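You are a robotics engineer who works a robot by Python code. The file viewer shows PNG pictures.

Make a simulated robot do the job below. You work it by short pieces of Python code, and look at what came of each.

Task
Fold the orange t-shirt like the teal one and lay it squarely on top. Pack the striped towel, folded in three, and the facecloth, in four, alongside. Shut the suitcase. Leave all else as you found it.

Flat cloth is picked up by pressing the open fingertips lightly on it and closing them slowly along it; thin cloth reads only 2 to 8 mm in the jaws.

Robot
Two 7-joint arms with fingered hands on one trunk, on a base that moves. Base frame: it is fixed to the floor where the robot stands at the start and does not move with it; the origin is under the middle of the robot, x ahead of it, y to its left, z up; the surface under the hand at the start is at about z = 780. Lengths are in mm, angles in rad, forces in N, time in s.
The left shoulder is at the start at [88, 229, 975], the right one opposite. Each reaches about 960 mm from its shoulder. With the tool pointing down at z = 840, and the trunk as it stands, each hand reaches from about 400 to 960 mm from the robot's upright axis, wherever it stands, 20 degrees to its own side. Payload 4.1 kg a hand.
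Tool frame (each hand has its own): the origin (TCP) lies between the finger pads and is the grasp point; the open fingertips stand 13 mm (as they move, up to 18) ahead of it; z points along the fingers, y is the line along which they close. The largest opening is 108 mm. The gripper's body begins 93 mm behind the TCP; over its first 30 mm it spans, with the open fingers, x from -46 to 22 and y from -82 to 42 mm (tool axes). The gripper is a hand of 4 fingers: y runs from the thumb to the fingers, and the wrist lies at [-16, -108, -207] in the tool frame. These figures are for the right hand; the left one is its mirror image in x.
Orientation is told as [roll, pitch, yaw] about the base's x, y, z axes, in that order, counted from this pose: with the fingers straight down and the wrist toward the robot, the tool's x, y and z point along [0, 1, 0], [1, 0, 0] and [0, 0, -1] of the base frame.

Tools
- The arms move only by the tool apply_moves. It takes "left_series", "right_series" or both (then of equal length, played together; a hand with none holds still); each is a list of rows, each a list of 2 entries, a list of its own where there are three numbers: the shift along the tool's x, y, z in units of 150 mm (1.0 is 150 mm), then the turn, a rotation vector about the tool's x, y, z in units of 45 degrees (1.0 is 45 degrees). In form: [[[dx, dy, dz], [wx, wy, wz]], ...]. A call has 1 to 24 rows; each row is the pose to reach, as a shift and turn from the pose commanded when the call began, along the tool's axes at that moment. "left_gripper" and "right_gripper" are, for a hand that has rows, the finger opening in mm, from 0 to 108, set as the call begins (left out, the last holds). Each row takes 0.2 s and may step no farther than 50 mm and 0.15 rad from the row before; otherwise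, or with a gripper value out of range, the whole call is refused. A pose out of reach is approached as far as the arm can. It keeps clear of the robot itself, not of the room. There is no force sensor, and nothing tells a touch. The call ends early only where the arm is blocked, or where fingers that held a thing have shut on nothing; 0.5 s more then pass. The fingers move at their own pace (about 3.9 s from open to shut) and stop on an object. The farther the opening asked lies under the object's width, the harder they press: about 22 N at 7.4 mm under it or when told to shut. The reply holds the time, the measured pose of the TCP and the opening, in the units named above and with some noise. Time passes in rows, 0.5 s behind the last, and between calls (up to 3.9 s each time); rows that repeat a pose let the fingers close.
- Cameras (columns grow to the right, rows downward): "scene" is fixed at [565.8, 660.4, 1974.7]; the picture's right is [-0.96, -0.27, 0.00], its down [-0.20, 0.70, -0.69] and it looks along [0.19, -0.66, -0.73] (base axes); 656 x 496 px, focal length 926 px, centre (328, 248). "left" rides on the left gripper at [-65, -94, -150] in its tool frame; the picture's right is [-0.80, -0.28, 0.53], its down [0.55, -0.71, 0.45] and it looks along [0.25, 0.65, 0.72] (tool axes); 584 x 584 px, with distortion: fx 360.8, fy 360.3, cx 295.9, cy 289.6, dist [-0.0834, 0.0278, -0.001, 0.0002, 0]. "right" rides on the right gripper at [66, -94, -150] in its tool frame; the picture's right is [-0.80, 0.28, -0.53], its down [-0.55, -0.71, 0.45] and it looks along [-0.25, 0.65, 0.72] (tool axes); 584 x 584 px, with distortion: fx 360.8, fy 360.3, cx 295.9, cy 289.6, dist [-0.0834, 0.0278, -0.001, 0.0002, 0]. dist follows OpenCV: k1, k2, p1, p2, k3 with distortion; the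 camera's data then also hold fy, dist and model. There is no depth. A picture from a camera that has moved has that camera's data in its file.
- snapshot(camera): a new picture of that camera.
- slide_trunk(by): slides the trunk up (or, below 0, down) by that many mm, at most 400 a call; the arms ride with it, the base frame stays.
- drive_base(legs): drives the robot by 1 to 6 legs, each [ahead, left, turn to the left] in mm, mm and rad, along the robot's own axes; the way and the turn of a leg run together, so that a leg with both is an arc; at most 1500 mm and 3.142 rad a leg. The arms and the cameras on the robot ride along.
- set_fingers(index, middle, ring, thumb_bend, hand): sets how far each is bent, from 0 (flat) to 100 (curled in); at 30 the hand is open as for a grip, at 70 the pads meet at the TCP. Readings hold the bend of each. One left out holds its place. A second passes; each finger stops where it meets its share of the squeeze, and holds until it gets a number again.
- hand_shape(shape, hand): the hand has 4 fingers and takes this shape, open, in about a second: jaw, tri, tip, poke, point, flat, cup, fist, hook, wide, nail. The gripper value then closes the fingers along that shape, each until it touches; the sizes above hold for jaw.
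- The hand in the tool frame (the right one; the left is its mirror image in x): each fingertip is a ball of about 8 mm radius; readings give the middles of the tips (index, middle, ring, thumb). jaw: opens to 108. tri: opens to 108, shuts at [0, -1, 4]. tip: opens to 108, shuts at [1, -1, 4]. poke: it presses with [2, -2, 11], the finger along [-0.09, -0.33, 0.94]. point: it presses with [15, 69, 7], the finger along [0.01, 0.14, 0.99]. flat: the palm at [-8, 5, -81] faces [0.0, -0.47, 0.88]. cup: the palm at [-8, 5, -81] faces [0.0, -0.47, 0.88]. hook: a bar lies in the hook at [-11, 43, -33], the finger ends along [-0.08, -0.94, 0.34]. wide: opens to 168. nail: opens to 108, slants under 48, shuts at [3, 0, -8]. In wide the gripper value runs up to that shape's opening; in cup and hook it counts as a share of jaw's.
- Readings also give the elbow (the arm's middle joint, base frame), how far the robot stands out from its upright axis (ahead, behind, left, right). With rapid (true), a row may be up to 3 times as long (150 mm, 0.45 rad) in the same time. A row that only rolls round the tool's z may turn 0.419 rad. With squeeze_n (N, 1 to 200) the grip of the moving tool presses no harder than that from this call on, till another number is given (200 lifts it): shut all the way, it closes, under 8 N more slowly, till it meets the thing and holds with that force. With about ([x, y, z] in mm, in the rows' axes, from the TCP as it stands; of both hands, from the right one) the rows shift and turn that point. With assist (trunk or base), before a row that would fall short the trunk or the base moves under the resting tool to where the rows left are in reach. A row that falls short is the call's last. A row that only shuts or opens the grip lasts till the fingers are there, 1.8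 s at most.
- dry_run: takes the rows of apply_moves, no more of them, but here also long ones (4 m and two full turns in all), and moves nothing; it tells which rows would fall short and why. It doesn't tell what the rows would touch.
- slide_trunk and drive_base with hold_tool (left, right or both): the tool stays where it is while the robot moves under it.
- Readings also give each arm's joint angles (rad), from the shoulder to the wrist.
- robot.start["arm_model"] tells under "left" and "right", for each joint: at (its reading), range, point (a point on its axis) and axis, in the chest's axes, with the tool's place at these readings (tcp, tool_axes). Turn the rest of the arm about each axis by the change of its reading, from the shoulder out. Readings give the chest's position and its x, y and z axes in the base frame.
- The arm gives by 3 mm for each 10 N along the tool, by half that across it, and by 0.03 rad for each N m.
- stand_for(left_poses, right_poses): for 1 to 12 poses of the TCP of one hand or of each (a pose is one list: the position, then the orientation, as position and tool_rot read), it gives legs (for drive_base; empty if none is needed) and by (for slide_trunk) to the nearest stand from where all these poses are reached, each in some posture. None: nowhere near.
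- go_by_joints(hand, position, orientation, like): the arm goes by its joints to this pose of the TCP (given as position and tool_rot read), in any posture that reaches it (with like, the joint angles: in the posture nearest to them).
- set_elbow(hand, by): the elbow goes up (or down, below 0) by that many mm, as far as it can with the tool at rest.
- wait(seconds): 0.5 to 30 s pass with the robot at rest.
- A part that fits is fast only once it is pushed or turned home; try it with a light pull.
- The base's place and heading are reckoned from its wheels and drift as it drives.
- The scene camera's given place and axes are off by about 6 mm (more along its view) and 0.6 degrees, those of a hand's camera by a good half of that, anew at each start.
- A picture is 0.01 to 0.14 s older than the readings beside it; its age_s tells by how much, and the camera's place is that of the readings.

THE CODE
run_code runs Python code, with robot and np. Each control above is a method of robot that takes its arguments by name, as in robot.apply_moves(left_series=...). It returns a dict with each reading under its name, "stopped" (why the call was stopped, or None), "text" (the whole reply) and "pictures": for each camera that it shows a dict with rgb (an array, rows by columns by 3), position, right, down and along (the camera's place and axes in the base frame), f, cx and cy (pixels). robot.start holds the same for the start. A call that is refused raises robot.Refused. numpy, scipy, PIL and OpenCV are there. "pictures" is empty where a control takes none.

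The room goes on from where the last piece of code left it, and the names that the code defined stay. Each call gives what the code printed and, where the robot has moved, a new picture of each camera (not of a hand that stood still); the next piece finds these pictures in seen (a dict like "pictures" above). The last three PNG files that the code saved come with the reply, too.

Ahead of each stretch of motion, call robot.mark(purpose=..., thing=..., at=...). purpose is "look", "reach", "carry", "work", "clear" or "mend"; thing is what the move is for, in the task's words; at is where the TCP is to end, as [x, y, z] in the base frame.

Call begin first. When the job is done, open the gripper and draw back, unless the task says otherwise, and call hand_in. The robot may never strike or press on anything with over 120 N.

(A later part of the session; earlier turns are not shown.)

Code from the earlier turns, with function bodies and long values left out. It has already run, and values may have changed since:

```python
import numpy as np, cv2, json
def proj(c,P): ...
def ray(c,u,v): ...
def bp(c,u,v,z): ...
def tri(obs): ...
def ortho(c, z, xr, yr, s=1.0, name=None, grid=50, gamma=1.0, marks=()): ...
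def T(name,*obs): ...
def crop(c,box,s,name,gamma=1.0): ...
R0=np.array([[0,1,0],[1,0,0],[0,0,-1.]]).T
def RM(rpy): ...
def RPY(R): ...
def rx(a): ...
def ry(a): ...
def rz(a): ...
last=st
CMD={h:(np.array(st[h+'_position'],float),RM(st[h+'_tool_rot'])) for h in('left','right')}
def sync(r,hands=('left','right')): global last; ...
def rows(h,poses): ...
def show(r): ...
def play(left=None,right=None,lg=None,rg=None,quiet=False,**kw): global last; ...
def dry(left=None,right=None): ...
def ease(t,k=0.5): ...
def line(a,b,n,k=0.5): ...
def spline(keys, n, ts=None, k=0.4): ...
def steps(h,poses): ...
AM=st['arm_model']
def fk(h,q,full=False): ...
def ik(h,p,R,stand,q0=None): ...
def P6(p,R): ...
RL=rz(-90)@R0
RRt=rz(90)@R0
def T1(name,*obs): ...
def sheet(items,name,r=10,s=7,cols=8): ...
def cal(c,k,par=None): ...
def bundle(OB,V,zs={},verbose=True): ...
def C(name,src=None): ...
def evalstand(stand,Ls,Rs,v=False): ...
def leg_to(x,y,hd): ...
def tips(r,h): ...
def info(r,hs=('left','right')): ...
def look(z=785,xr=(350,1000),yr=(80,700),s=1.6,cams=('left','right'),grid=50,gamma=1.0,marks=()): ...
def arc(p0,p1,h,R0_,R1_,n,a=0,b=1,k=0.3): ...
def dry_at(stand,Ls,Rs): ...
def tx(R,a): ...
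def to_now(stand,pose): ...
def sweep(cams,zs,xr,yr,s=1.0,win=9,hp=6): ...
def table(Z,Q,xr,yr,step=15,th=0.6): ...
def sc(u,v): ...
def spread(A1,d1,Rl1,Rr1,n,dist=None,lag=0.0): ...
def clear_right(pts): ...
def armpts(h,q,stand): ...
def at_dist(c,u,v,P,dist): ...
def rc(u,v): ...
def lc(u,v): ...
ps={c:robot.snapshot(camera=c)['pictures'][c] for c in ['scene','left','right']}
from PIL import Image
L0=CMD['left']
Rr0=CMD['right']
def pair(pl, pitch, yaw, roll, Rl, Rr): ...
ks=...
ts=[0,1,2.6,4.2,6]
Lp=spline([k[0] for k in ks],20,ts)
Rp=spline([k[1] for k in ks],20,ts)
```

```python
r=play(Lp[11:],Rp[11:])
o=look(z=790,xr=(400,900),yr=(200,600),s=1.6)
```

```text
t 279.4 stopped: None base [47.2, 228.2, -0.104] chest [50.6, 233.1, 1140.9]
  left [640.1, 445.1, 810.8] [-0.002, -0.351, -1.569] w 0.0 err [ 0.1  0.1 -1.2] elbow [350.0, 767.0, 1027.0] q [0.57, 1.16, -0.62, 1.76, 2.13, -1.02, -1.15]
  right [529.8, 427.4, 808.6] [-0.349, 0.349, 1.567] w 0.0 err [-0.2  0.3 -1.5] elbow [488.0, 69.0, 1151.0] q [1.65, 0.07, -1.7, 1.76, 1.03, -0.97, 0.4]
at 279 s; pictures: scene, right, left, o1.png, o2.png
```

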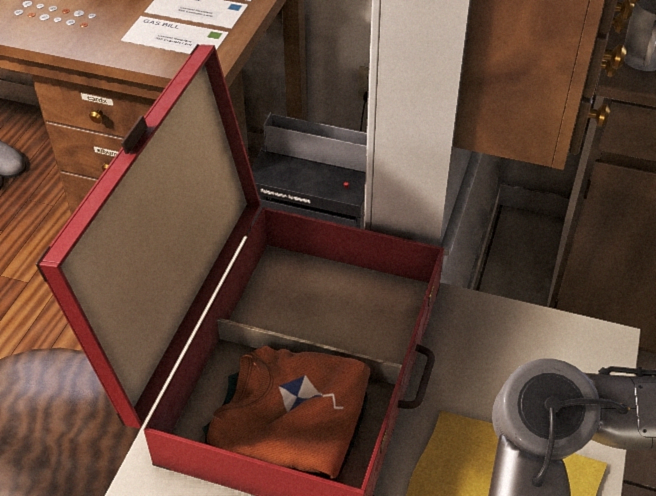

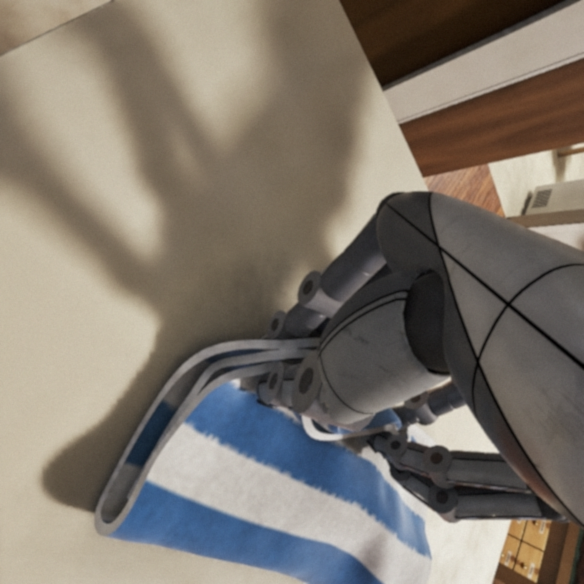

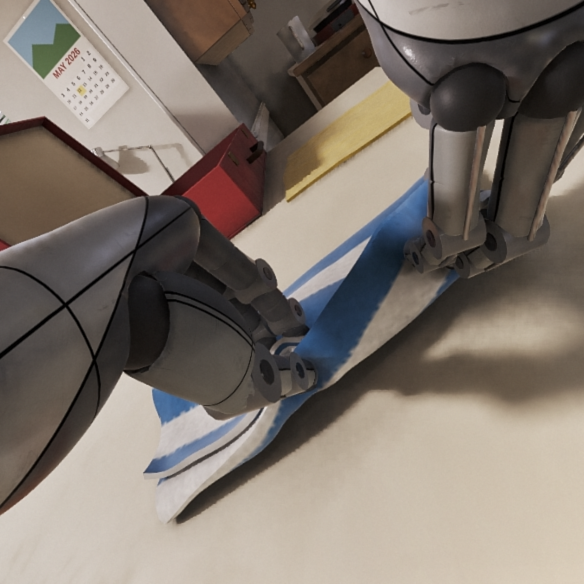

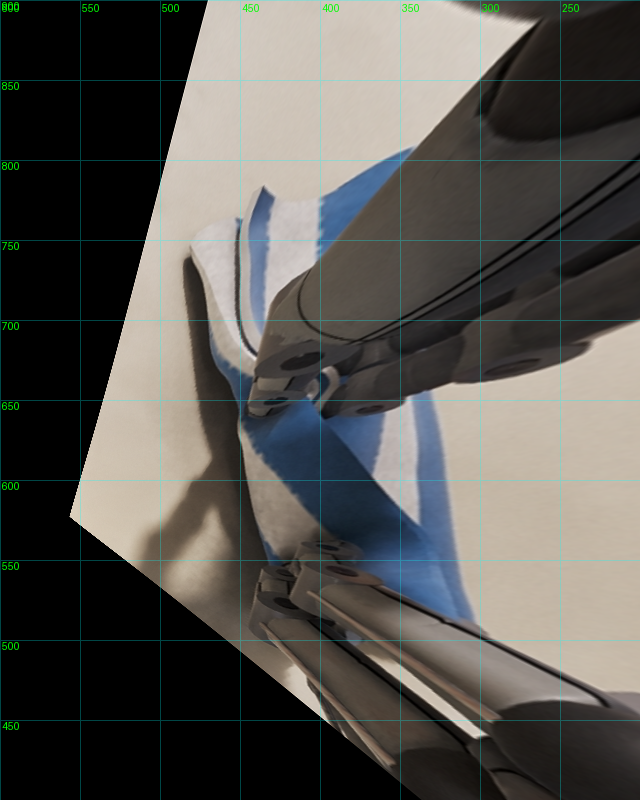

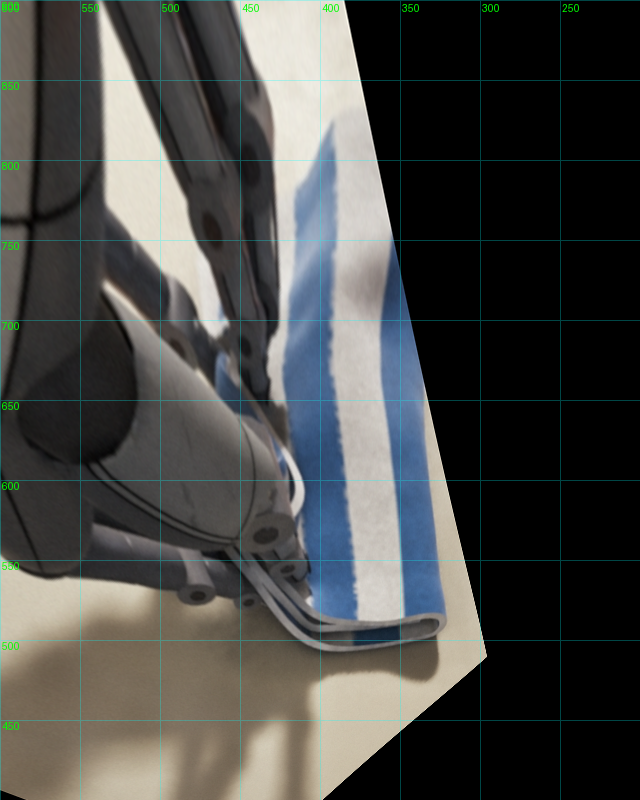

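```python
robot.mark(purpose='reach',thing='striped towel',at=[735,475,850])
a=CMD['left']
ks=[a,(a[0]+[0,5,0],a[1]),(a[0]+[4,34,8],rx(-18)@RL),(np.array([690,500,845.]),rx(-10)@RL),(np.array([732,485,858.]),rx(-4)@RL)]
Lp=[a,a,a]+spline(ks,11,[0,0.8,2.2,3.6,5])
print(steps('left',Lp))
r=play(Lp,None,lg=50)
o=look(z=790,xr=(450,900),yr=(250,600),s=1.8)
```

```text
(np.float64(26.4), 0.056)
t 283.3 stopped: None base [47.2, 228.2, -0.102] chest [51.3, 232.6, 1140.6]
  left [732.3, 484.6, 857.4] [0.0, -0.073, -1.574] w 50.8 err [ 0.3 -0.4 -0.6] elbow [422.0, 724.0, 1070.0] q [0.89, 1.09, -0.74, 1.5, 1.95, -1.27, -1.04]
  right [530.2, 427.0, 808.7] [-0.349, 0.347, 1.567] w 0.0 err [ 0.2 -0.1 -1.4] elbow [488.0, 69.0, 1152.0] q [1.65, 0.07, -1.7, 1.76, 1.03, -0.97, 0.4]
at 283 s; pictures: scene, left, o1.png, o2.png
```

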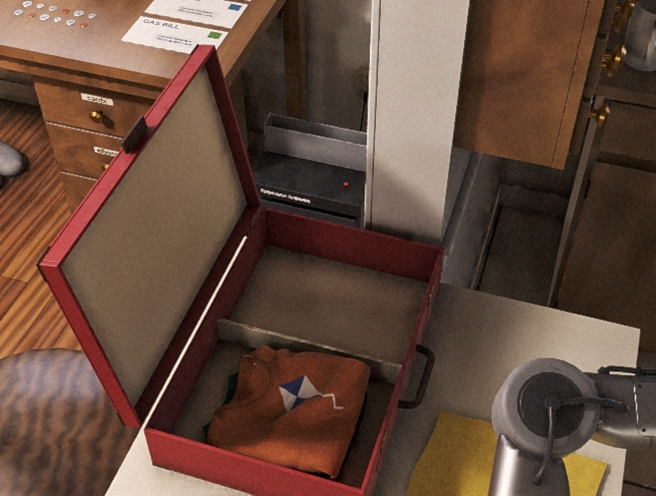

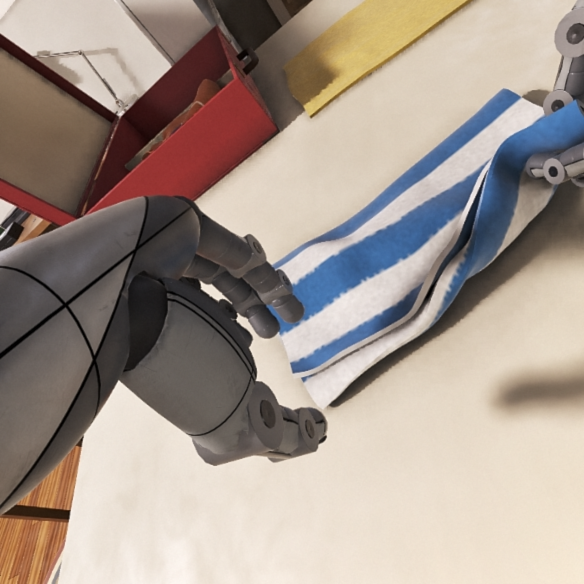

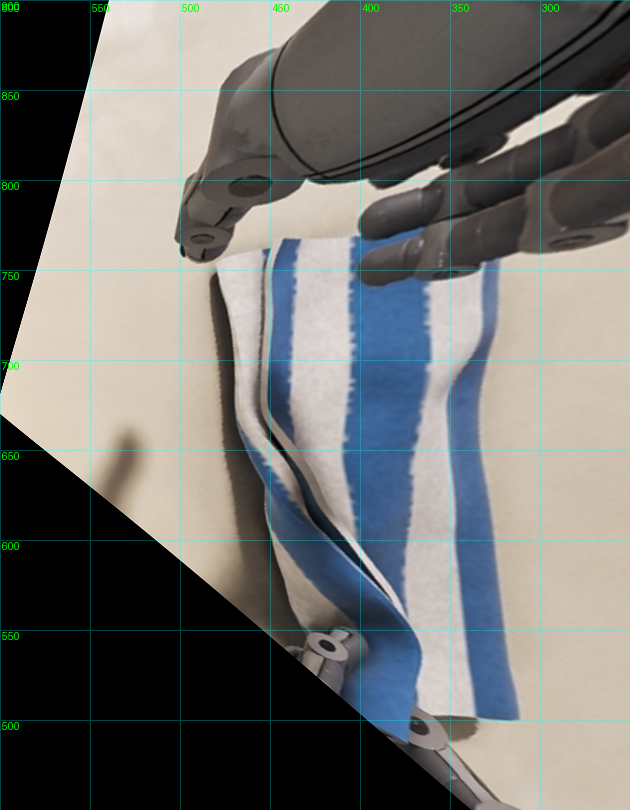

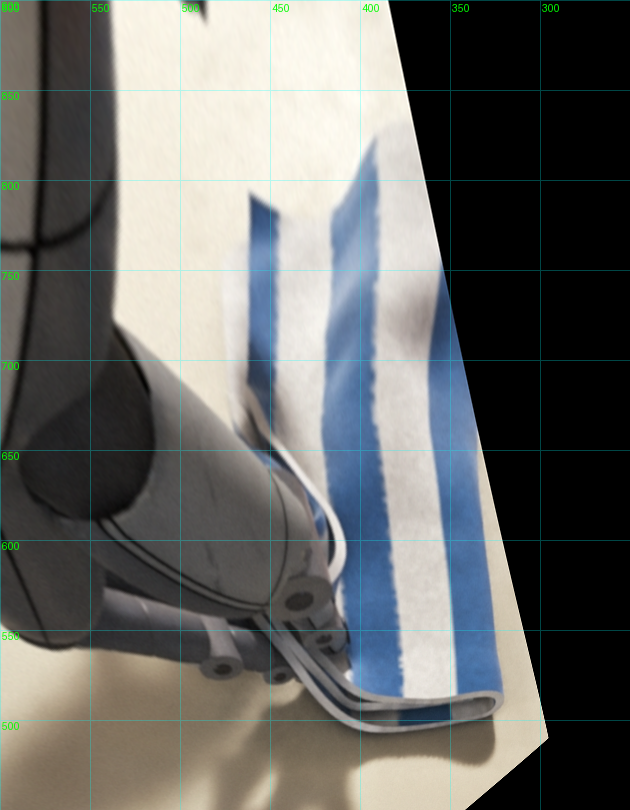

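```python
crop(o['left'],(240,200,560,440),3,'c1.png',0.9)
cl=cal(o['left'],'L')
for nm,u,v,z in [('fold corner',325,408,788),('fold corner shadow',333,406,780),('flap corner',293,376,795),('fold edge',370,367,788),('flap edge',350,352,795)]:
    print(nm,bp(cl,u,v,z).round())
```

```text
fold corner [753. 480. 788.]
fold corner shadow [750. 477. 780.]
flap corner [765. 449. 795.]
fold edge [713. 470. 788.]
flap edge [719. 457. 795.]
at 283 s; pictures: c1.png
```

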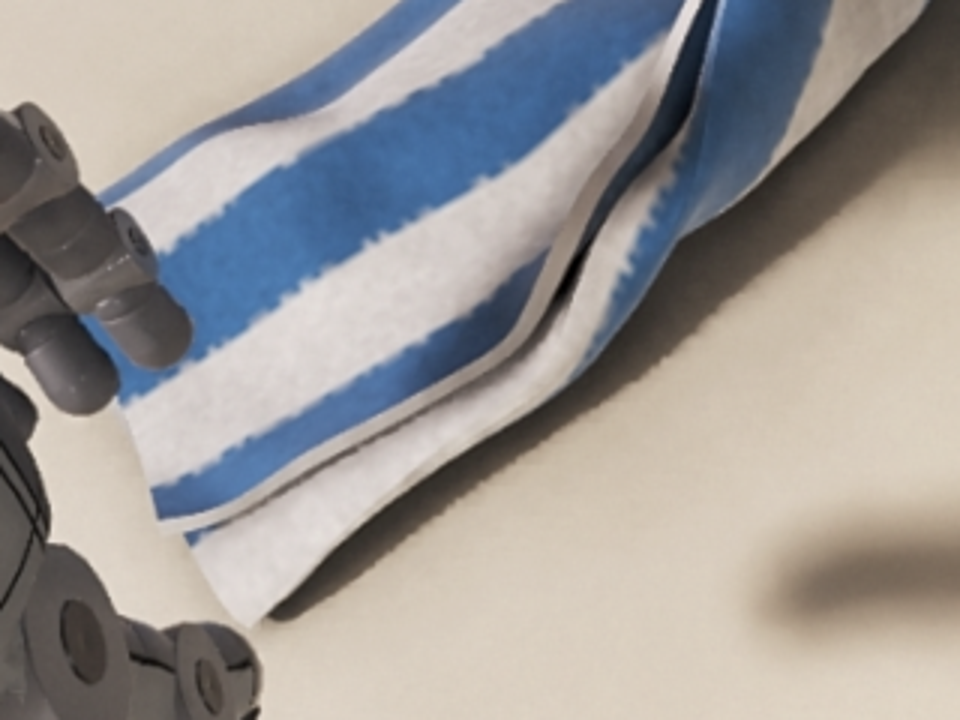

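```python
robot.mark(purpose='reach',thing='striped towel',at=[729,462,792])
Rg=rx(-4)@RL
Lp=spline([CMD['left'],(np.array([729,463,825.]),Rg),(np.array([729,462,792.]),Rg)],7)
r=play(Lp,None); info(r,['left'])
Lp=line(CMD['left'],(np.array([729,438,792.]),Rg),9,0.2)+[(np.array([729,438,792.]),Rg)]*2
r=play(Lp,None,lg=0,squeeze_n=22); info(r,['left'])
```

```text
t 285.2 stopped: None base [47.2, 228.2, -0.104] chest [49.5, 232.2, 1140.8]
  left [729.1, 461.3, 796.3] [0.004, -0.085, -1.576] w 51.0 err [ 0.1 -0.7  4.3] elbow [424.0, 709.0, 1034.0] q [0.82, 1.01, -0.76, 1.47, 1.88, -1.2, -1.08]
  right [529.5, 426.9, 809.1] [-0.349, 0.347, 1.567] w 0.0 err [-0.5 -0.2 -1. ] elbow [488.0, 69.0, 1151.0] q [1.65, 0.07, -1.7, 1.76, 1.03, -0.97, 0.4]
left tips [[720.0, 428.6, 795.4], [738.4, 428.5, 796.3], [755.7, 428.0, 799.8], [732.3, 493.3, 790.8]] bend [51.0, 52.0, 52.0, 51.0]
t 287.9 stopped: None base [47.2, 228.2, -0.104] chest [49.0, 231.7, 1140.1]
  left [729.2, 435.7, 798.5] [0.005, -0.082, -1.576] w 4.1 err [ 0.2 -2.3  6.5] elbow [431.0, 701.0, 1035.0] q [0.85, 0.99, -0.8, 1.5, 1.86, -1.16, -1.02]
  right [529.4, 426.7, 809.2] [-0.349, 0.347, 1.567] w 0.0 err [-0.6 -0.4 -0.9] elbow [488.0, 69.0, 1151.0] q [1.65, 0.07, -1.7, 1.75, 1.03, -0.97, 0.4]
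left tips [[720.7, 426.9, 795.9], [738.2, 427.1, 795.0], [756.2, 432.5, 798.6], [729.3, 450.2, 793.0]] bend [70.0, 70.0, 71.0, 66.0]
at 288 s; pictures: scene, left
```

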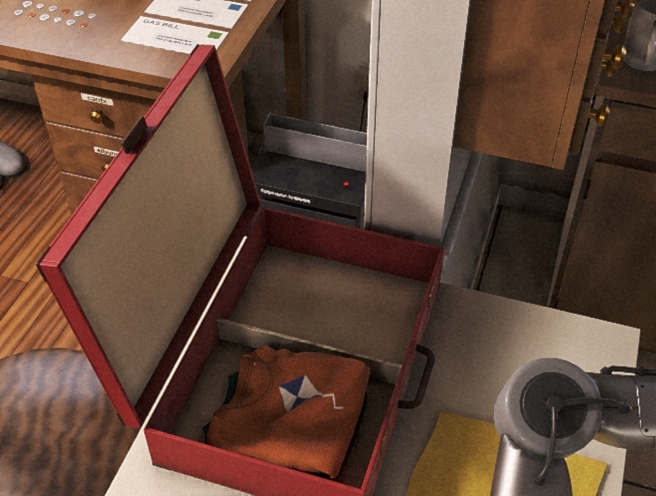

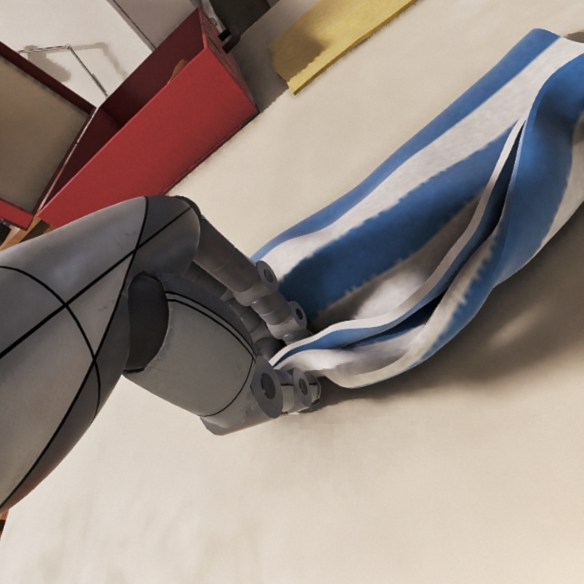

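```python
def tw(y,z,t,tr=None,xl=922,xr=718,dy=-7):
    tr=t if tr is None else tr
    return (np.array([xl,y+dy/2,z]),rx(-t)@ry(-6)@rz(-88)@R0),(np.array([xr,y-dy/2,z]),rx(-tr)@ry(-4)@rz(88)@R0)
K=[tw(-250,1020,10),tw(-330,960,22),tw(-335,900,24),tw(-300,865,22),tw(-260,822,15,25)]
print(robot.start['text'][robot.start['text'].find('stands out'):][:60])
res=[]
for x in (170,190):
  for y in (40,80,120):
    for hd in (-0.3,-0.45,-0.6):
      for cz in (1140,1220):
        st=(x,y,hd,cz); w=0; cr=1e9;mm=9
        for h,i in(('left',0),('right',1)):
            q=np.array(last[h+'_joint angles']); lo,hi=np.array(AM[h]['range']).T
            for k in K:
                e,q,pts=ik(h,k[i][0],k[i][1],st,q); w=max(w,e); mm=min(mm,np.min(np.minimum(q-lo,hi-q)))
                if h=='right': cr=min(cr,clear_right(pts))
        print(st,round(w,1),cr,round(mm,2))
```

```text
stands out: [710.0, 290.0, 470.0, 570.0]
chest position: [3.
(170, 40, -0.3, 1140) 0.0 0 0.57
(170, 40, -0.3, 1220) 5.3 0 0.12
(170, 40, -0.45, 1140) 0.0 0 0.71
(170, 40, -0.45, 1220) 0.0 2 0.75
(170, 40, -0.6, 1140) 0.0 18 0.69
(170, 40, -0.6, 1220) 0.0 22 0.71
(170, 80, -0.3, 1140) 10.1 6 0.33
(170, 80, -0.3, 1220) 24.5 5 0.33
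(170, 80, -0.45, 1140) 0.0 20 0.73
(170, 80, -0.45, 1220) 0.0 19 0.61
(170, 80, -0.6, 1140) 0.0 36 0.59
(170, 80, -0.6, 1220) 0.0 40 0.76
(170, 120, -0.3, 1140) 30.8 30 0.33
(170, 120, -0.3, 1220) 45.3 26 0.31
(170, 120, -0.45, 1140) 0.0 42 0.43
(170, 120, -0.45, 1220) 13.6 41 0.33
(170, 120, -0.6, 1140) 0.0 61 0.65
(170, 120, -0.6, 1220) 0.0 62 0.74
(190, 40, -0.3, 1140) 0.0 0 0.61
(190, 40, -0.3, 1220) 0.0 0 0.51
(190, 40, -0.45, 1140) 0.0 0 0.75
(190, 40, -0.45, 1220) 0.0 0 0.77
(190, 40, -0.6, 1140) 0.0 9 0.7
(190, 40, -0.6, 1220) 0.0 11 0.76
(190, 80, -0.3, 1140) 0.0 0 0.46
(190, 80, -0.3, 1220) 11.1 0 0.33
(190, 80, -0.45, 1140) 0.0 13 0.74
(190, 80, -0.45, 1220) 0.0 11 0.67
(190, 80, -0.6, 1140) 0.0 26 0.59
(190, 80, -0.6, 1220) 0.0 31 0.81
(190, 120, -0.3, 1140) 17.7 22 0.32
(190, 120, -0.3, 1220) 32.2 18 0.3
(190, 120, -0.45, 1140) 0.0 34 0.64
(190, 120, -0.45, 1220) 3.5 31 0.05
(190, 120, -0.6, 1140) 0.0 48 0.62
(190, 120, -0.6, 1220) 0.0 50 0.78
at 288 s; pictures: none, as the robot has not moved
```

```python
print(AM['right']['range'])
for st in [(180,130,-0.6,1140),(180,150,-0.7,1140),(170,130,-0.75,1140),(180,170,-0.8,1140)]:
    print(st)
    for h,i in(('left',0),('right',1)):
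        q=np.array(last[h+'_joint angles'])
        for k in K:
            e,q,pts=ik(h,k[i][0],k[i][1],st,q)
            print('  ',h,round(e,1),q.round(2),'sh',pts[1].round(),'el',pts[3].round(),'wr',pts[5].round(),clear_right(pts) if h=='right' else '')
```

```text
[[-1.15192, 2.96706], [-0.40143, 2.56563], [-2.56563, 2.56563], [0.03491, 2.51327], [-2.86234, 2.86234], [-2.00713, 2.00713], [-3.00197, 3.00197]]
(180, 130, -0.6, 1140)
   left 0.0 [ 1.31  0.68 -0.86  1.27  1.4  -1.03 -0.19] sh [ 385.  275. 1156.] el [ 757.  185. 1122.] wr [ 913. -110. 1205.] 
   left 0.0 [ 1.25  0.51 -0.86  1.08  1.39 -0.73 -0.32] sh [ 385.  275. 1155.] el [ 735.  137. 1077.] wr [ 913. -155. 1111.] 
   left 0.0 [ 1.18  0.46 -0.85  1.01  1.41 -0.63 -0.43] sh [ 385.  276. 1153.] el [ 723.  132. 1043.] wr [ 913. -155. 1045.] 
   left 0.0 [ 1.1   0.52 -0.87  1.11  1.38 -0.63 -0.4 ] sh [ 384.  277. 1152.] el [ 729.  165. 1023.] wr [ 913. -125. 1016.] 
   left 0.0 [ 1.06  0.56 -0.92  1.16  1.33 -0.69 -0.36] sh [ 384.  277. 1151.] el [ 731.  186. 1014.] wr [ 913. -105.  994.] 
   right 0.0 [ 1.66  0.64 -1.26  1.36  2.12 -1.37 -1.12] sh [ 122. -111. 1163.] el [ 380. -387. 1233.] wr [ 716. -318. 1243.] 77
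   right 0.0 [ 1.62  0.65 -1.38  1.34  1.95 -1.35 -1.19] sh [ 122. -111. 1163.] el [ 376. -394. 1216.] wr [ 716. -350. 1193.] 60
   right 0.0 [ 1.55  0.62 -1.44  1.35  1.87 -1.27 -1.19] sh [ 122. -111. 1161.] el [ 380. -395. 1187.] wr [ 716. -346. 1134.] 61
   right 0.0 [ 1.51  0.58 -1.45  1.39  1.84 -1.21 -1.13] sh [ 121. -112. 1160.] el [ 387. -390. 1167.] wr [ 716. -320. 1098.] 73
   right 0.0 [ 1.49  0.52 -1.52  1.45  1.73 -1.13 -1.  ] sh [ 121. -112. 1160.] el [ 402. -374. 1148.] wr [ 716. -267. 1056.] 95
(180, 150, -0.7, 1140)
   left 0.0 [ 1.25  0.78 -0.82  1.33  1.36 -1.04 -0.14] sh [ 398.  274. 1155.] el [ 771.  190. 1116.] wr [ 913. -110. 1205.] 
   left 0.0 [ 1.18  0.61 -0.82  1.15  1.32 -0.73 -0.24] sh [ 398.  275. 1153.] el [ 749.  144. 1067.] wr [ 913. -155. 1111.] 
   left 0.0 [ 1.11  0.56 -0.82  1.1   1.33 -0.63 -0.34] sh [ 398.  275. 1152.] el [ 738.  141. 1034.] wr [ 913. -155. 1045.] 
   left 0.0 [ 1.03  0.61 -0.83  1.19  1.3  -0.63 -0.31] sh [ 398.  276. 1151.] el [ 742.  173. 1015.] wr [ 913. -125. 1016.] 
   left 0.0 [ 0.99  0.66 -0.87  1.23  1.27 -0.69 -0.28] sh [ 397.  277. 1150.] el [ 745.  195. 1007.] wr [ 913. -105.  994.] 
   right 0.0 [ 1.68  0.48 -1.23  1.17  2.11 -1.45 -1.22] sh [  98.  -84. 1164.] el [ 374. -343. 1226.] wr [ 716. -318. 1243.] 104
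   right 0.0 [ 1.64  0.48 -1.35  1.13  1.94 -1.42 -1.32] sh [  98.  -84. 1163.] el [ 373. -349. 1207.] wr [ 716. -350. 1193.] 78
   right 0.0 [ 1.57  0.45 -1.41  1.15  1.87 -1.33 -1.32] sh [  98.  -84. 1162.] el [ 375. -350. 1176.] wr [ 716. -346. 1134.] 81
   right 0.0 [ 1.53  0.43 -1.42  1.2   1.86 -1.27 -1.26] sh [  98.  -85. 1161.] el [ 378. -347. 1157.] wr [ 716. -320. 1098.] 101
   right 0.0 [ 1.5   0.37 -1.49  1.28  1.76 -1.18 -1.13] sh [  97.  -85. 1160.] el [ 389. -334. 1138.] wr [ 716. -267. 1056.] 125
(170, 130, -0.75, 1140)
   left 0.0 [ 1.18  0.89 -0.77  1.41  1.38 -1.04 -0.13] sh [ 394.  244. 1153.] el [ 772.  189. 1113.] wr [ 913. -110. 1205.] 
   left 0.0 [ 1.1   0.72 -0.76  1.26  1.31 -0.75 -0.22] sh [ 394.  244. 1152.] el [ 753.  145. 1059.] wr [ 913. -155. 1111.] 
   left 0.0 [ 1.03  0.67 -0.77  1.21  1.31 -0.65 -0.3 ] sh [ 394.  245. 1150.] el [ 742.  143. 1026.] wr [ 913. -155. 1045.] 
   left 0.0 [ 0.95  0.72 -0.77  1.28  1.3  -0.64 -0.3 ] sh [ 393.  246. 1149.] el [ 744.  174. 1010.] wr [ 913. -125. 1016.] 
   left 0.0 [ 0.91  0.76 -0.82  1.32  1.27 -0.7  -0.28] sh [ 393.  247. 1148.] el [ 745.  195. 1004.] wr [ 913. -105.  994.] 
   right 0.0 [ 1.69  0.34 -1.17  1.07  2.06 -1.49 -1.23] sh [  77.  -99. 1164.] el [ 374. -336. 1217.] wr [ 716. -318. 1243.] 109
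   right 0.0 [ 1.65  0.34 -1.3   1.03  1.9  -1.45 -1.33] sh [  76. -100. 1163.] el [ 372. -342. 1197.] wr [ 716. -350. 1193.] 78
   right 0.0 [ 1.58  0.32 -1.35  1.04  1.83 -1.37 -1.33] sh [  76. -100. 1162.] el [ 374. -343. 1166.] wr [ 716. -346. 1134.] 82
   right 0.0 [ 1.54  0.29 -1.37  1.1   1.82 -1.31 -1.28] sh [  76. -100. 1161.] el [ 376. -339. 1146.] wr [ 716. -320. 1098.] 106
   right 0.0 [ 1.51  0.24 -1.44  1.17  1.73 -1.23 -1.15] sh [  76. -100. 1160.] el [ 385. -326. 1126.] wr [ 716. -267. 1056.] 131
(180, 170, -0.8, 1140)
   left 0.0 [ 1.18  0.88 -0.77  1.39  1.34 -1.04 -0.09] sh [ 410.  272. 1153.] el [ 783.  194. 1112.] wr [ 913. -110. 1205.] 
   left 0.0 [ 1.12  0.71 -0.78  1.22  1.27 -0.74 -0.18] sh [ 409.  273. 1152.] el [ 762.  150. 1061.] wr [ 913. -155. 1111.] 
   left 0.0 [ 1.04  0.66 -0.78  1.16  1.28 -0.63 -0.26] sh [ 409.  274. 1151.] el [ 751.  148. 1029.] wr [ 913. -155. 1045.] 
   left 0.0 [ 0.96  0.71 -0.78  1.25  1.25 -0.62 -0.24] sh [ 409.  275. 1149.] el [ 754.  180. 1011.] wr [ 913. -125. 1016.] 
   left 0.0 [ 0.92  0.75 -0.82  1.29  1.23 -0.68 -0.22] sh [ 409.  275. 1149.] el [ 757.  201. 1004.] wr [ 913. -105.  994.] 
   right 0.0 [ 1.69  0.28 -1.13  0.92  2.03 -1.57 -1.34] sh [  75.  -54. 1164.] el [ 375. -289. 1213.] wr [ 716. -318. 1243.] 110
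   right 0.0 [ 1.65  0.27 -1.26  0.85  1.87 -1.52 -1.47] sh [  75.  -55. 1163.] el [ 378. -290. 1190.] wr [ 716. -350. 1193.] 78
   right 0.0 [ 1.58  0.25 -1.31  0.87  1.81 -1.43 -1.47] sh [  75.  -55. 1162.] el [ 378. -291. 1158.] wr [ 716. -346. 1134.] 82
   right 0.0 [ 1.53  0.24 -1.32  0.95  1.8  -1.37 -1.41] sh [  75.  -55. 1161.] el [ 376. -293. 1138.] wr [ 716. -320. 1098.] 108
   right 0.0 [ 1.49  0.21 -1.39  1.07  1.72 -1.28 -1.27] sh [  74.  -55. 1160.] el [ 378. -287. 1118.] wr [ 716. -267. 1056.] 158
at 288 s; pictures: none, as the robot has not moved
```

```python
ST=(178,150,-0.7,1140)
Kc=tw(-250,1030,6,xl=890,xr=686)
Lc,Rc=to_now(ST,Kc[0]),to_now(ST,Kc[1]); print(Lc[0].round(),Rc[0].round())
x0,y0,h0=last['robot x, y, heading']
leg=leg_to(*ST[:3]); print(leg)
for s in np.linspace(0,1,7):
    th=leg[2]*s
    Vm=np.eye(2) if s==0 else np.array([[np.sin(th)/th,-(1-np.cos(th))/th],[(1-np.cos(th))/th,np.sin(th)/th]])
    d=rz(np.degrees(h0))[:2,:2]@Vm@np.array(leg[:2])*s
    f=lambda p:(rz(np.degrees(th))@(p-[x0,y0,0])+[x0+d[0],y0+d[1],0]).round()
    far=Lc[0]+(Lc[0]-Rc[0])/204*45
    print(round(s,2),(d+[x0,y0]).round(),f(Lc[0]),f(far),f(Rc[0]))
L0,Rr0=CMD['left'],CMD['right']
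k1=((np.array([733,405,865.]),rx(-4)@ry(-2)@RL),(np.array([529,400,868.]),rx(-10)@ry(-12)@RRt))
k2=((np.array([745,370,945.]),rx(-4)@ry(-4)@rz(-86)@R0),(np.array([541,358,946.]),rx(-5)@ry(-7)@rz(92)@R0))
ks=[(L0,Rr0),k1,k2,(Lc,Rc)]
ts=[0,1.2,2.6,6]
Lp=spline([k[0] for k in ks],22,ts);Rp=spline([k[1] for k in ks],22,ts)
print([round(np.linalg.norm(a[0]-b[0])) for a,b in zip(Lp,Rp)])
print(steps('left',Lp),steps('right',Rp)); r=dry(Lp,Rp)
print(dry_at(ST,[Kc[0]]+[k[0] for k in K[1:]],[Kc[1]]+[k[1] for k in K[1:]]))
```

```text
[ 863.  294. 1030.] [ 690.  185. 1030.]
[153.22698564779546, -21.100065300484502, -0.596]
0.0 [ 47. 228.] [ 863.  294. 1030.] [ 901.  318. 1030.] [ 690.  185. 1030.]
0.17 [ 72. 221.] [ 890.  205. 1030.] [ 930.  225. 1030.] [ 707.  114. 1030.]
0.33 [ 96. 211.] [ 908.  114. 1030.] [ 950.  130. 1030.] [ 718.   42. 1030.]
0.5 [118. 199.] [ 918.   22. 1030.] [ 961.   34. 1030.] [ 720.  -31. 1030.]
0.67 [140. 185.] [ 918.  -70. 1030.] [ 962.  -63. 1030.] [ 716. -104. 1030.]
0.83 [160. 168.] [ 908. -163. 1030.] [ 953. -160. 1030.] [ 705. -176. 1030.]
1.0 [178. 150.] [ 890. -254. 1030.] [ 935. -255. 1030.] [ 686. -247. 1030.]
[200, 201, 202, 203, 204, 205, 205, 205, 204, 204, 204, 203, 202, 201, 200, 200, 199, 199, 200, 201, 202, 204]
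(np.float64(21.2), 0.056) (np.float64(22.6), 0.052)
every row is in reach
left fingertips at the last pose, as now bent (base frame): [[861.0, 282.0, 1026.0], [876.0, 293.0, 1028.0], [886.0, 308.0, 1033.0], [855.0, 305.0, 1024.0]]
right fingertips at the last pose, as now bent (base frame): [[681.0, 184.0, 1023.0], [697.0, 195.0, 1024.0], [713.0, 200.0, 1032.0], [698.0, 173.0, 1026.0]]
every row is in reach
at 288 s; pictures: scene
```

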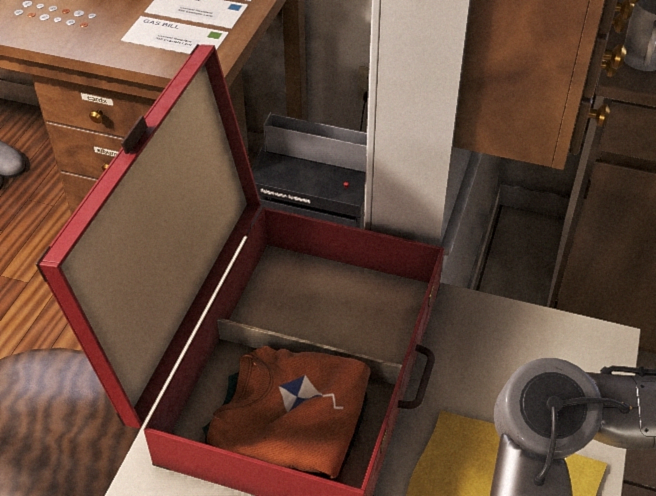

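```python
robot.mark(purpose='carry',thing='striped towel',at=[863,294,1030])
r=play(Lp[:9],Rp[:9])
```

```text
t 290.2 stopped: None base [47.2, 228.2, -0.102] chest [51.2, 231.4, 1140.3]
  left [741.4, 376.6, 933.2] [0.058, -0.079, -1.515] w 0.0 err [-0.5  0.2 -0.3] elbow [454.0, 695.0, 1091.0] q [1.02, 1.03, -0.77, 1.68, 1.81, -1.18, -0.69]
  right [537.8, 367.6, 933.5] [-0.134, 0.11, 1.6] w 0.0 err [ 0.2  0.3 -1. ] elbow [491.0, -56.0, 1212.0] q [1.68, 0.43, -1.48, 1.98, 1.37, -0.83, 0.23]
at 290 s; pictures: scene, right, left
```

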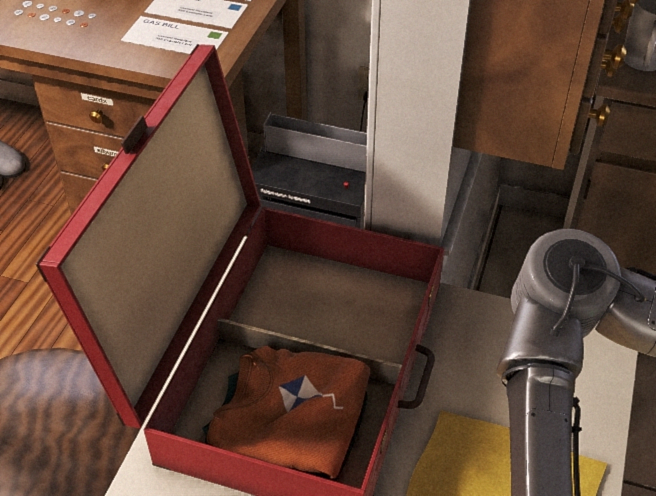

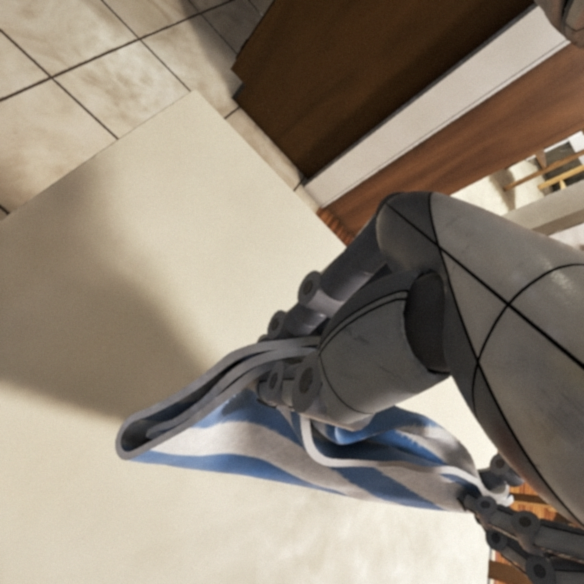

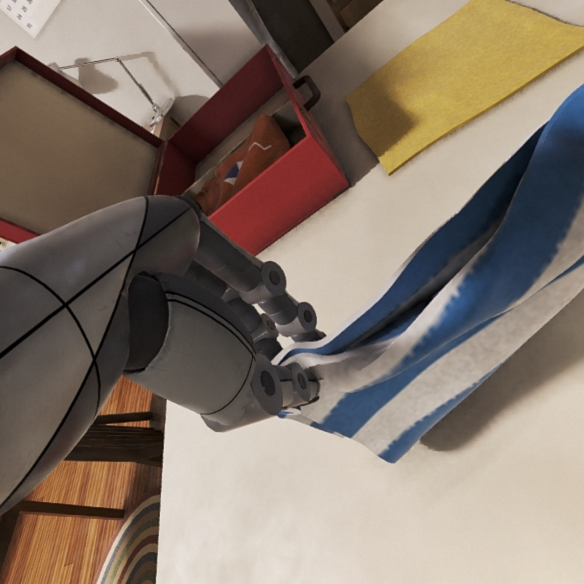

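```python
r=play(Lp[9:],Rp[9:])
```

```text
t 294.9 stopped: None base [47.2, 228.2, -0.102] chest [52.5, 230.6, 1140.0]
  left [863.1, 293.5, 1029.2] [0.105, -0.11, -0.937] w 0.0 err [ 0.2 -0.4 -0.8] elbow [515.0, 603.0, 1140.0] q [1.31, 0.83, -0.92, 1.47, 1.35, -1.07, 0.02]
  right [690.6, 185.1, 1029.6] [-0.073, 0.105, 2.129] w 0.0 err [ 0.4 -0.1 -0.4] elbow [477.0, -117.0, 1218.0] q [1.62, 0.59, -1.14, 1.35, 2.13, -1.45, -1.14]
at 295 s; pictures: scene, right, left
```

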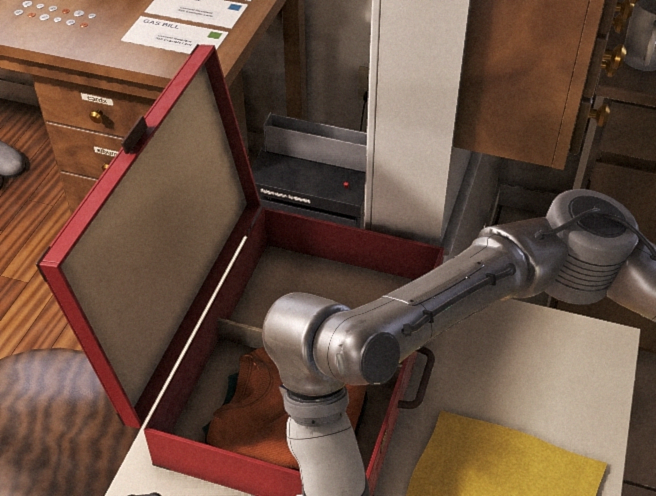

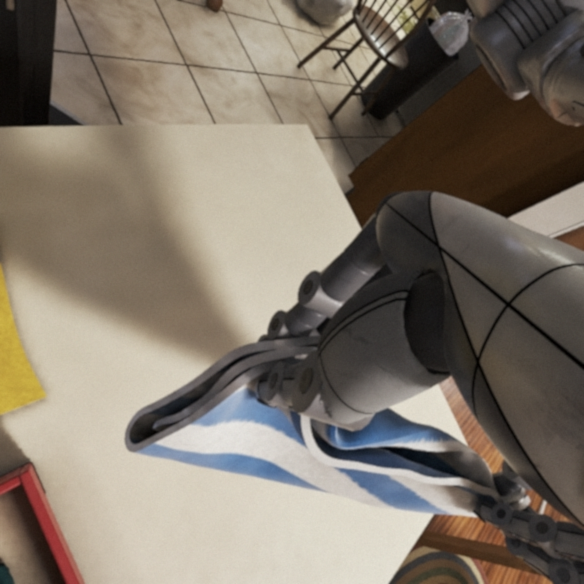

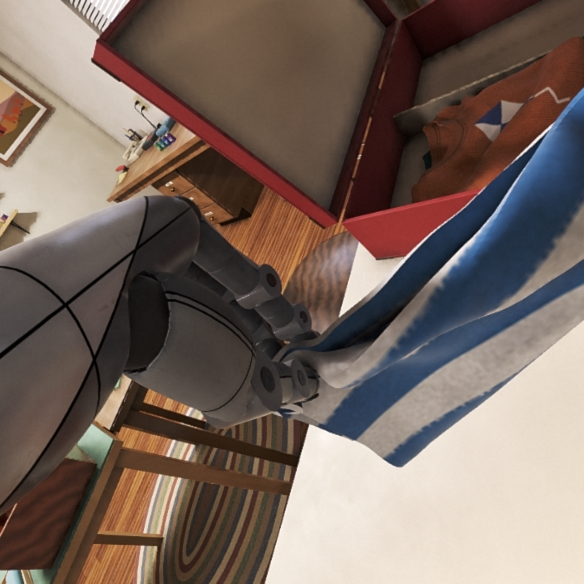

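```python
cr=C('right'); x0,y0,h0=last['robot x, y, heading']
for u,v in[(55,20),(52,100),(20,50),(100,124),(75,115)]:
    d=ray(cr,u,v); o=cr['position']; n=np.array([-d[1],d[0]])/np.hypot(*d[:2]); 
    t=np.dot([x0,y0]-o[:2],d[:2])/np.dot(d[:2],d[:2]); print((u,v),round(float(np.dot([x0,y0]-o[:2],n))),(o+t*d).round(), d.round(2))
crop(seen['right'],(0,0,200,160),4,'c1.png',0.5)
print(last['stands out'])
```

```text
(55, 20) 96 [ 83. 317. 689.] [-0.73  0.29 -0.62]
(52, 100) 99 [ 85. 320. 513.] [-0.63  0.26 -0.73]
(20, 50) 48 [ 62. 274. 605.] [-0.7   0.22 -0.67]
(100, 124) 189 [143. 391. 511.] [-0.58  0.34 -0.74]
(75, 115) 142 [109. 355. 499.] [-0.6   0.3  -0.74]
[860.0, 290.0, 500.0, 370.0]
at 295 s; pictures: c1.png
```

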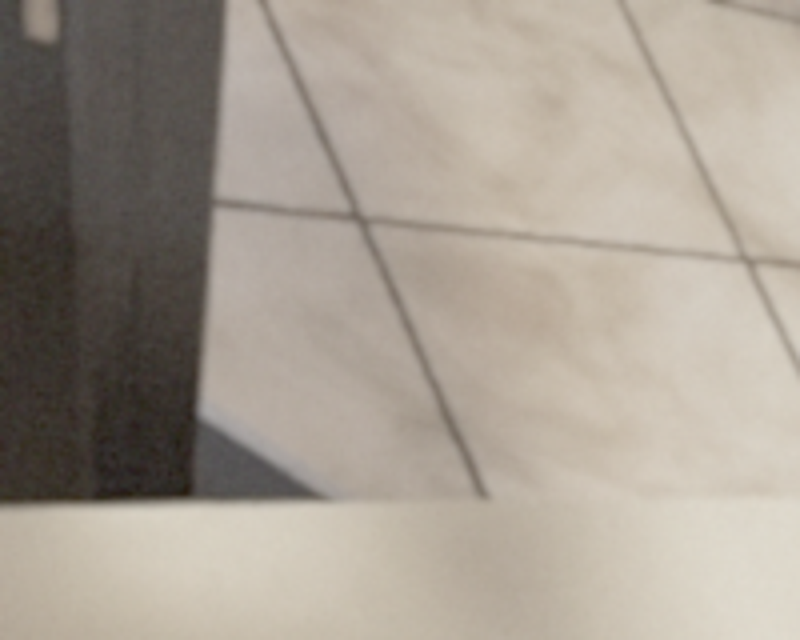

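```python
robot.mark(purpose='carry',thing='striped towel',at=[890,-254,1030])
r=robot.drive_base(legs=[leg_to(*ST[:3])]); sync(r); show(r)
```

```text
t 297.7 stopped: None base [177.5, 150.2, -0.721] chest [181.4, 147.3, 1140.0]
  left [880.1, -268.3, 1029.6] [0.103, -0.112, -1.555] w 0.0 err [0. 0. 0.] elbow [774.0, 185.0, 1140.0] q [1.31, 0.83, -0.92, 1.46, 1.36, -1.07, 0.01]
  right [676.6, -257.3, 1029.5] [-0.072, 0.107, 1.517] w 0.0 err [0. 0. 0.] elbow [329.0, -382.0, 1217.9] q [1.63, 0.59, -1.14, 1.35, 2.12, -1.45, -1.14]
at 298 s; pictures: scene, right, left
```

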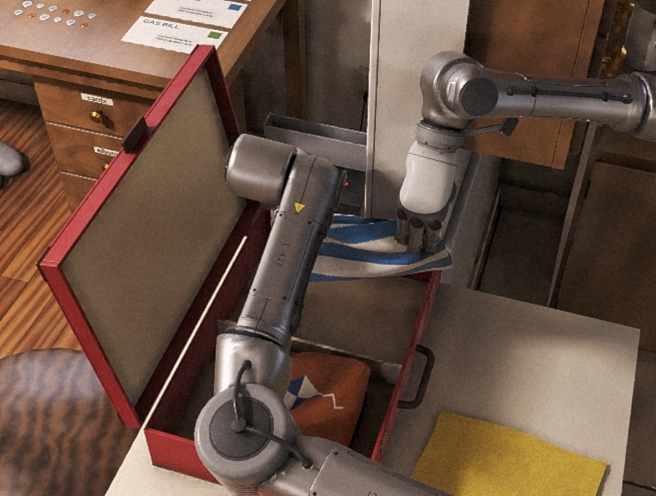

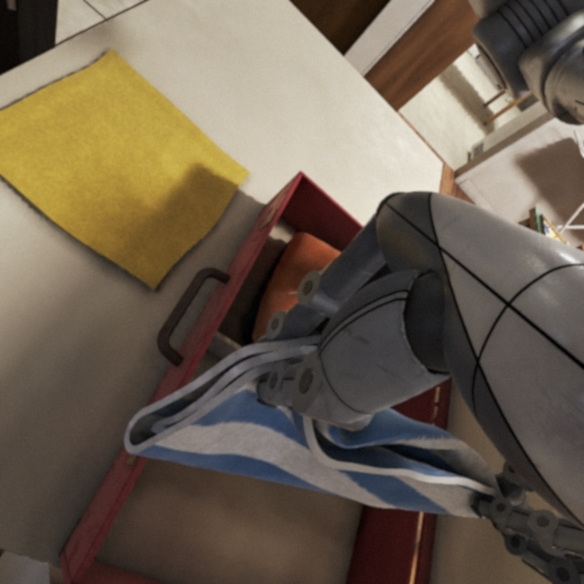

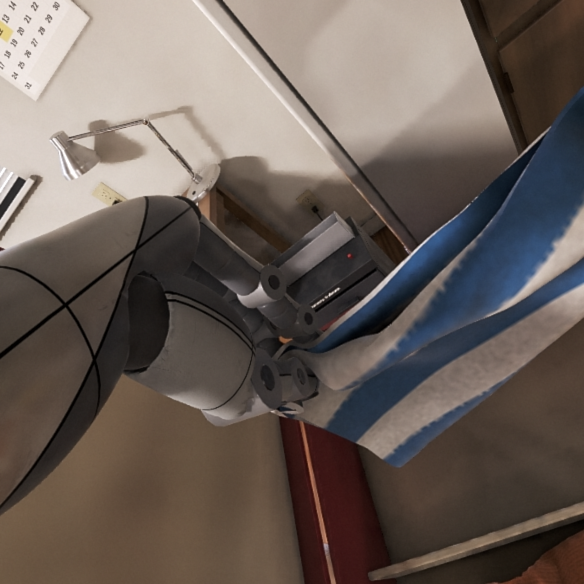

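```python
cr=C('right');cl=C('left');cs=C('scene')
crop(seen['right'],(40,400,240,584),5,'c1.png',0.7)
crop(seen['scene'],(290,180,470,300),5,'c2.png',0.8)
print('FL',bp(cr,302,171,880).round(),'FR',bp(cr,61,557,880).round())
print('expect',proj(cr,[[683,69,880],[667,-406,880]]).round())
print('facecloth',[bp(cr,u,v,784).round() for u,v in[(111,49),(248,174),(155,289)]])
print('scene tips',proj(cs,np.array(tips(last,'right'))).round())
print('left cam: back rim',bp(cl,302,425,880).round(),bp(cl,329,580,880).round(),'divider',bp(cl,370,576,838).round(),bp(cl,580,511,838).round())
print('right cam: back rim',bp(cr,421,520,880).round(),bp(cr,417,580,880).round(), 'back floor',bp(cr,362,512,786).round(),bp(cr,349,580,786).round())
for z in (905,915,925):
    print(z,'near bottom',bp(cr,128,445,z).round(),'far bottom',bp(cl,400,466,z).round())
T1('near bottom',(cr,128,445),(cs,397,219))
```

```text
FL [683.  58. 880.] FR [ 649. -386.  880.]
expect [[304. 166.]
 [ 69. 603.]]
facecloth [array([385., 120., 784.]), array([635.,  91., 784.]), array([ 614., -150.,  784.])]
scene tips [[433. 247.]
 [419. 244.]
 [409. 236.]
 [429. 235.]]
left cam: back rim [ 985. -321.  880.] [ 994. -195.  880.] divider [ 982. -193.  838.] [ 817. -184.  838.]
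right cam: back rim [ 985. -273.  880.] [ 989. -330.  880.] back floor [ 984. -276.  786.] [ 984. -354.  786.]
905 near bottom [ 649. -313.  905.] far bottom [ 896. -239.  905.]
915 near bottom [ 647. -314.  915.] far bottom [ 892. -236.  915.]
925 near bottom [ 645. -314.  925.] far bottom [ 888. -233.  925.]
near bottom [ 683. -318.  992.] [49.8 49.8]
at 298 s; pictures: c1.png, c2.png
```

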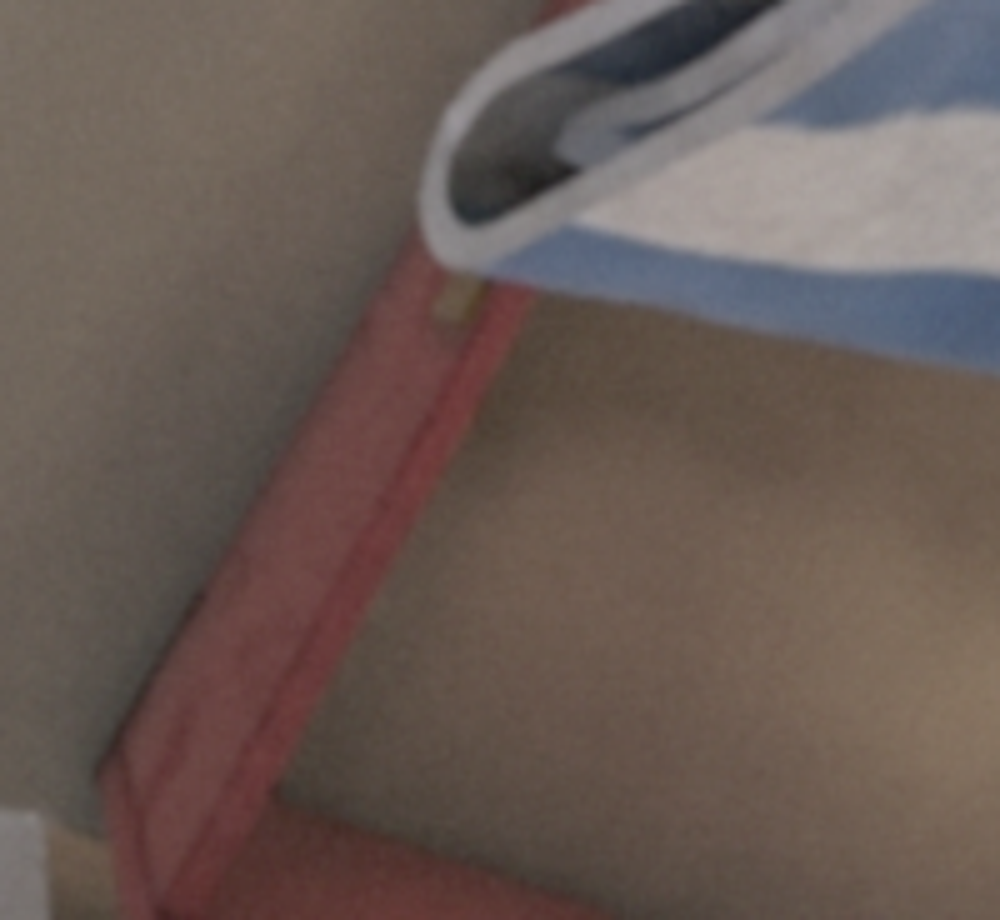

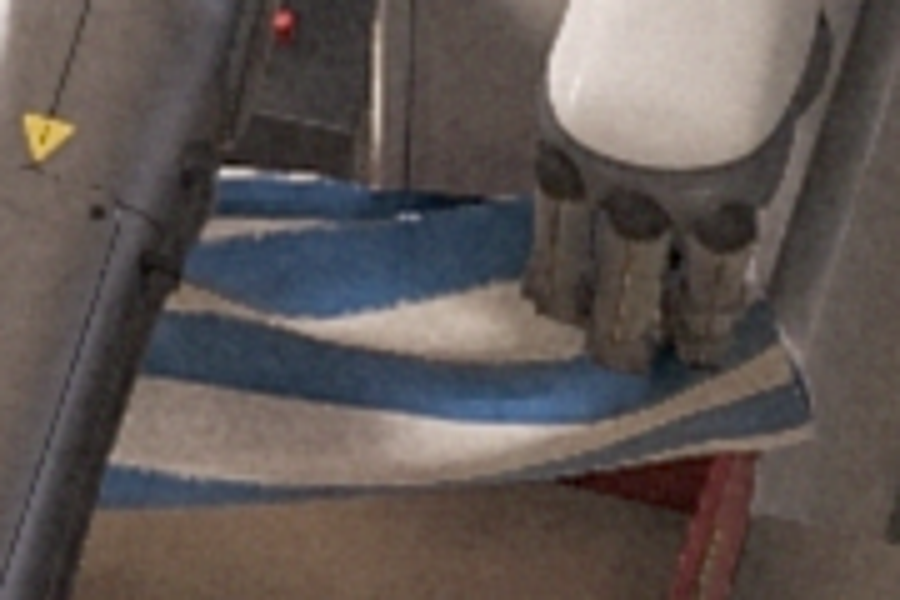

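```python
T1('near bottom',(cr,128,445),(cs,452,266))
print('front inner rim',bp(cr,146,460,880).round(),bp(cr,95,557,880).round(),bp(cr,78,580,880).round())
print('right wall floor line',bp(cr,97,559,786).round(),bp(cr,160,583,786).round())
def P2(pl,pr,tl,tr,yl=-90,yr=90,pit=(-5,-3)):
    return (np.array(pl,float),rz(yl+90)@rx(-tl)@ry(pit[0])@RL),(np.array(pr,float),rz(yr-90)@rx(-tr)@ry(pit[1])@RRt)
k=P2((934,-335,1005),(733,-292,1005),22,18,-96,86)
Lp=line(CMD['left'],k[0],8);Rp=line(CMD['right'],k[1],8)
r=dry(Lp,Rp)
st=(*last['robot x, y, heading'],1140)
e,q,pts=ik('right',*k[1],st,last['right_joint angles']); print(pts[3].round(),pts[5].round(),clear_right(pts))
e,q,pts=ik('left',*k[0],st,last['left_joint angles']); print(pts[3].round(),pts[5].round())
if 'short' not in r['text']:
    robot.mark(purpose='carry',thing='striped towel',at=[930,-262,820])
    r=play(Lp,Rp)
```

```text
near bottom [ 643. -314.  928.] [1.9 1.9]
front inner rim [ 670. -316.  880.] [ 669. -381.  880.] [ 665. -395.  880.]
right wall floor line [ 693. -398.  786.] [ 756. -402.  786.]
every row is in reach
left fingertips at the last pose, as now bent (base frame): [[919.0, -340.0, 1001.0], [942.0, -346.0, 1004.0], [962.0, -338.0, 1008.0], [934.0, -326.0, 997.0]]
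right fingertips at the last pose, as now bent (base frame): [[723.0, -289.0, 999.0], [743.0, -290.0, 998.0], [760.0, -293.0, 1007.0], [732.0, -307.0, 1006.0]]
[ 393. -312. 1218.] [ 736. -331. 1236.] 97
[ 747.  115. 1107.] [ 951. -158. 1157.]
t 301.6 stopped: None base [177.5, 150.2, -0.721] chest [181.9, 147.0, 1140.0]
  left [934.7, -335.4, 1005.4] [0.086, -0.382, -1.674] w 0.0 err [ 0.7 -0.4  0.4] elbow [753.0, 125.0, 1108.0] q [1.28, 0.64, -0.75, 1.01, 1.6, -0.88, -0.55]
  right [733.2, -292.3, 1004.5] [-0.049, 0.309, 1.505] w 0.0 err [ 0.2 -0.3 -0.5] elbow [388.0, -324.0, 1217.0] q [1.69, 0.38, -1.22, 1.02, 1.96, -1.54, -1.25]
at 302 s; pictures: scene, right, left
```

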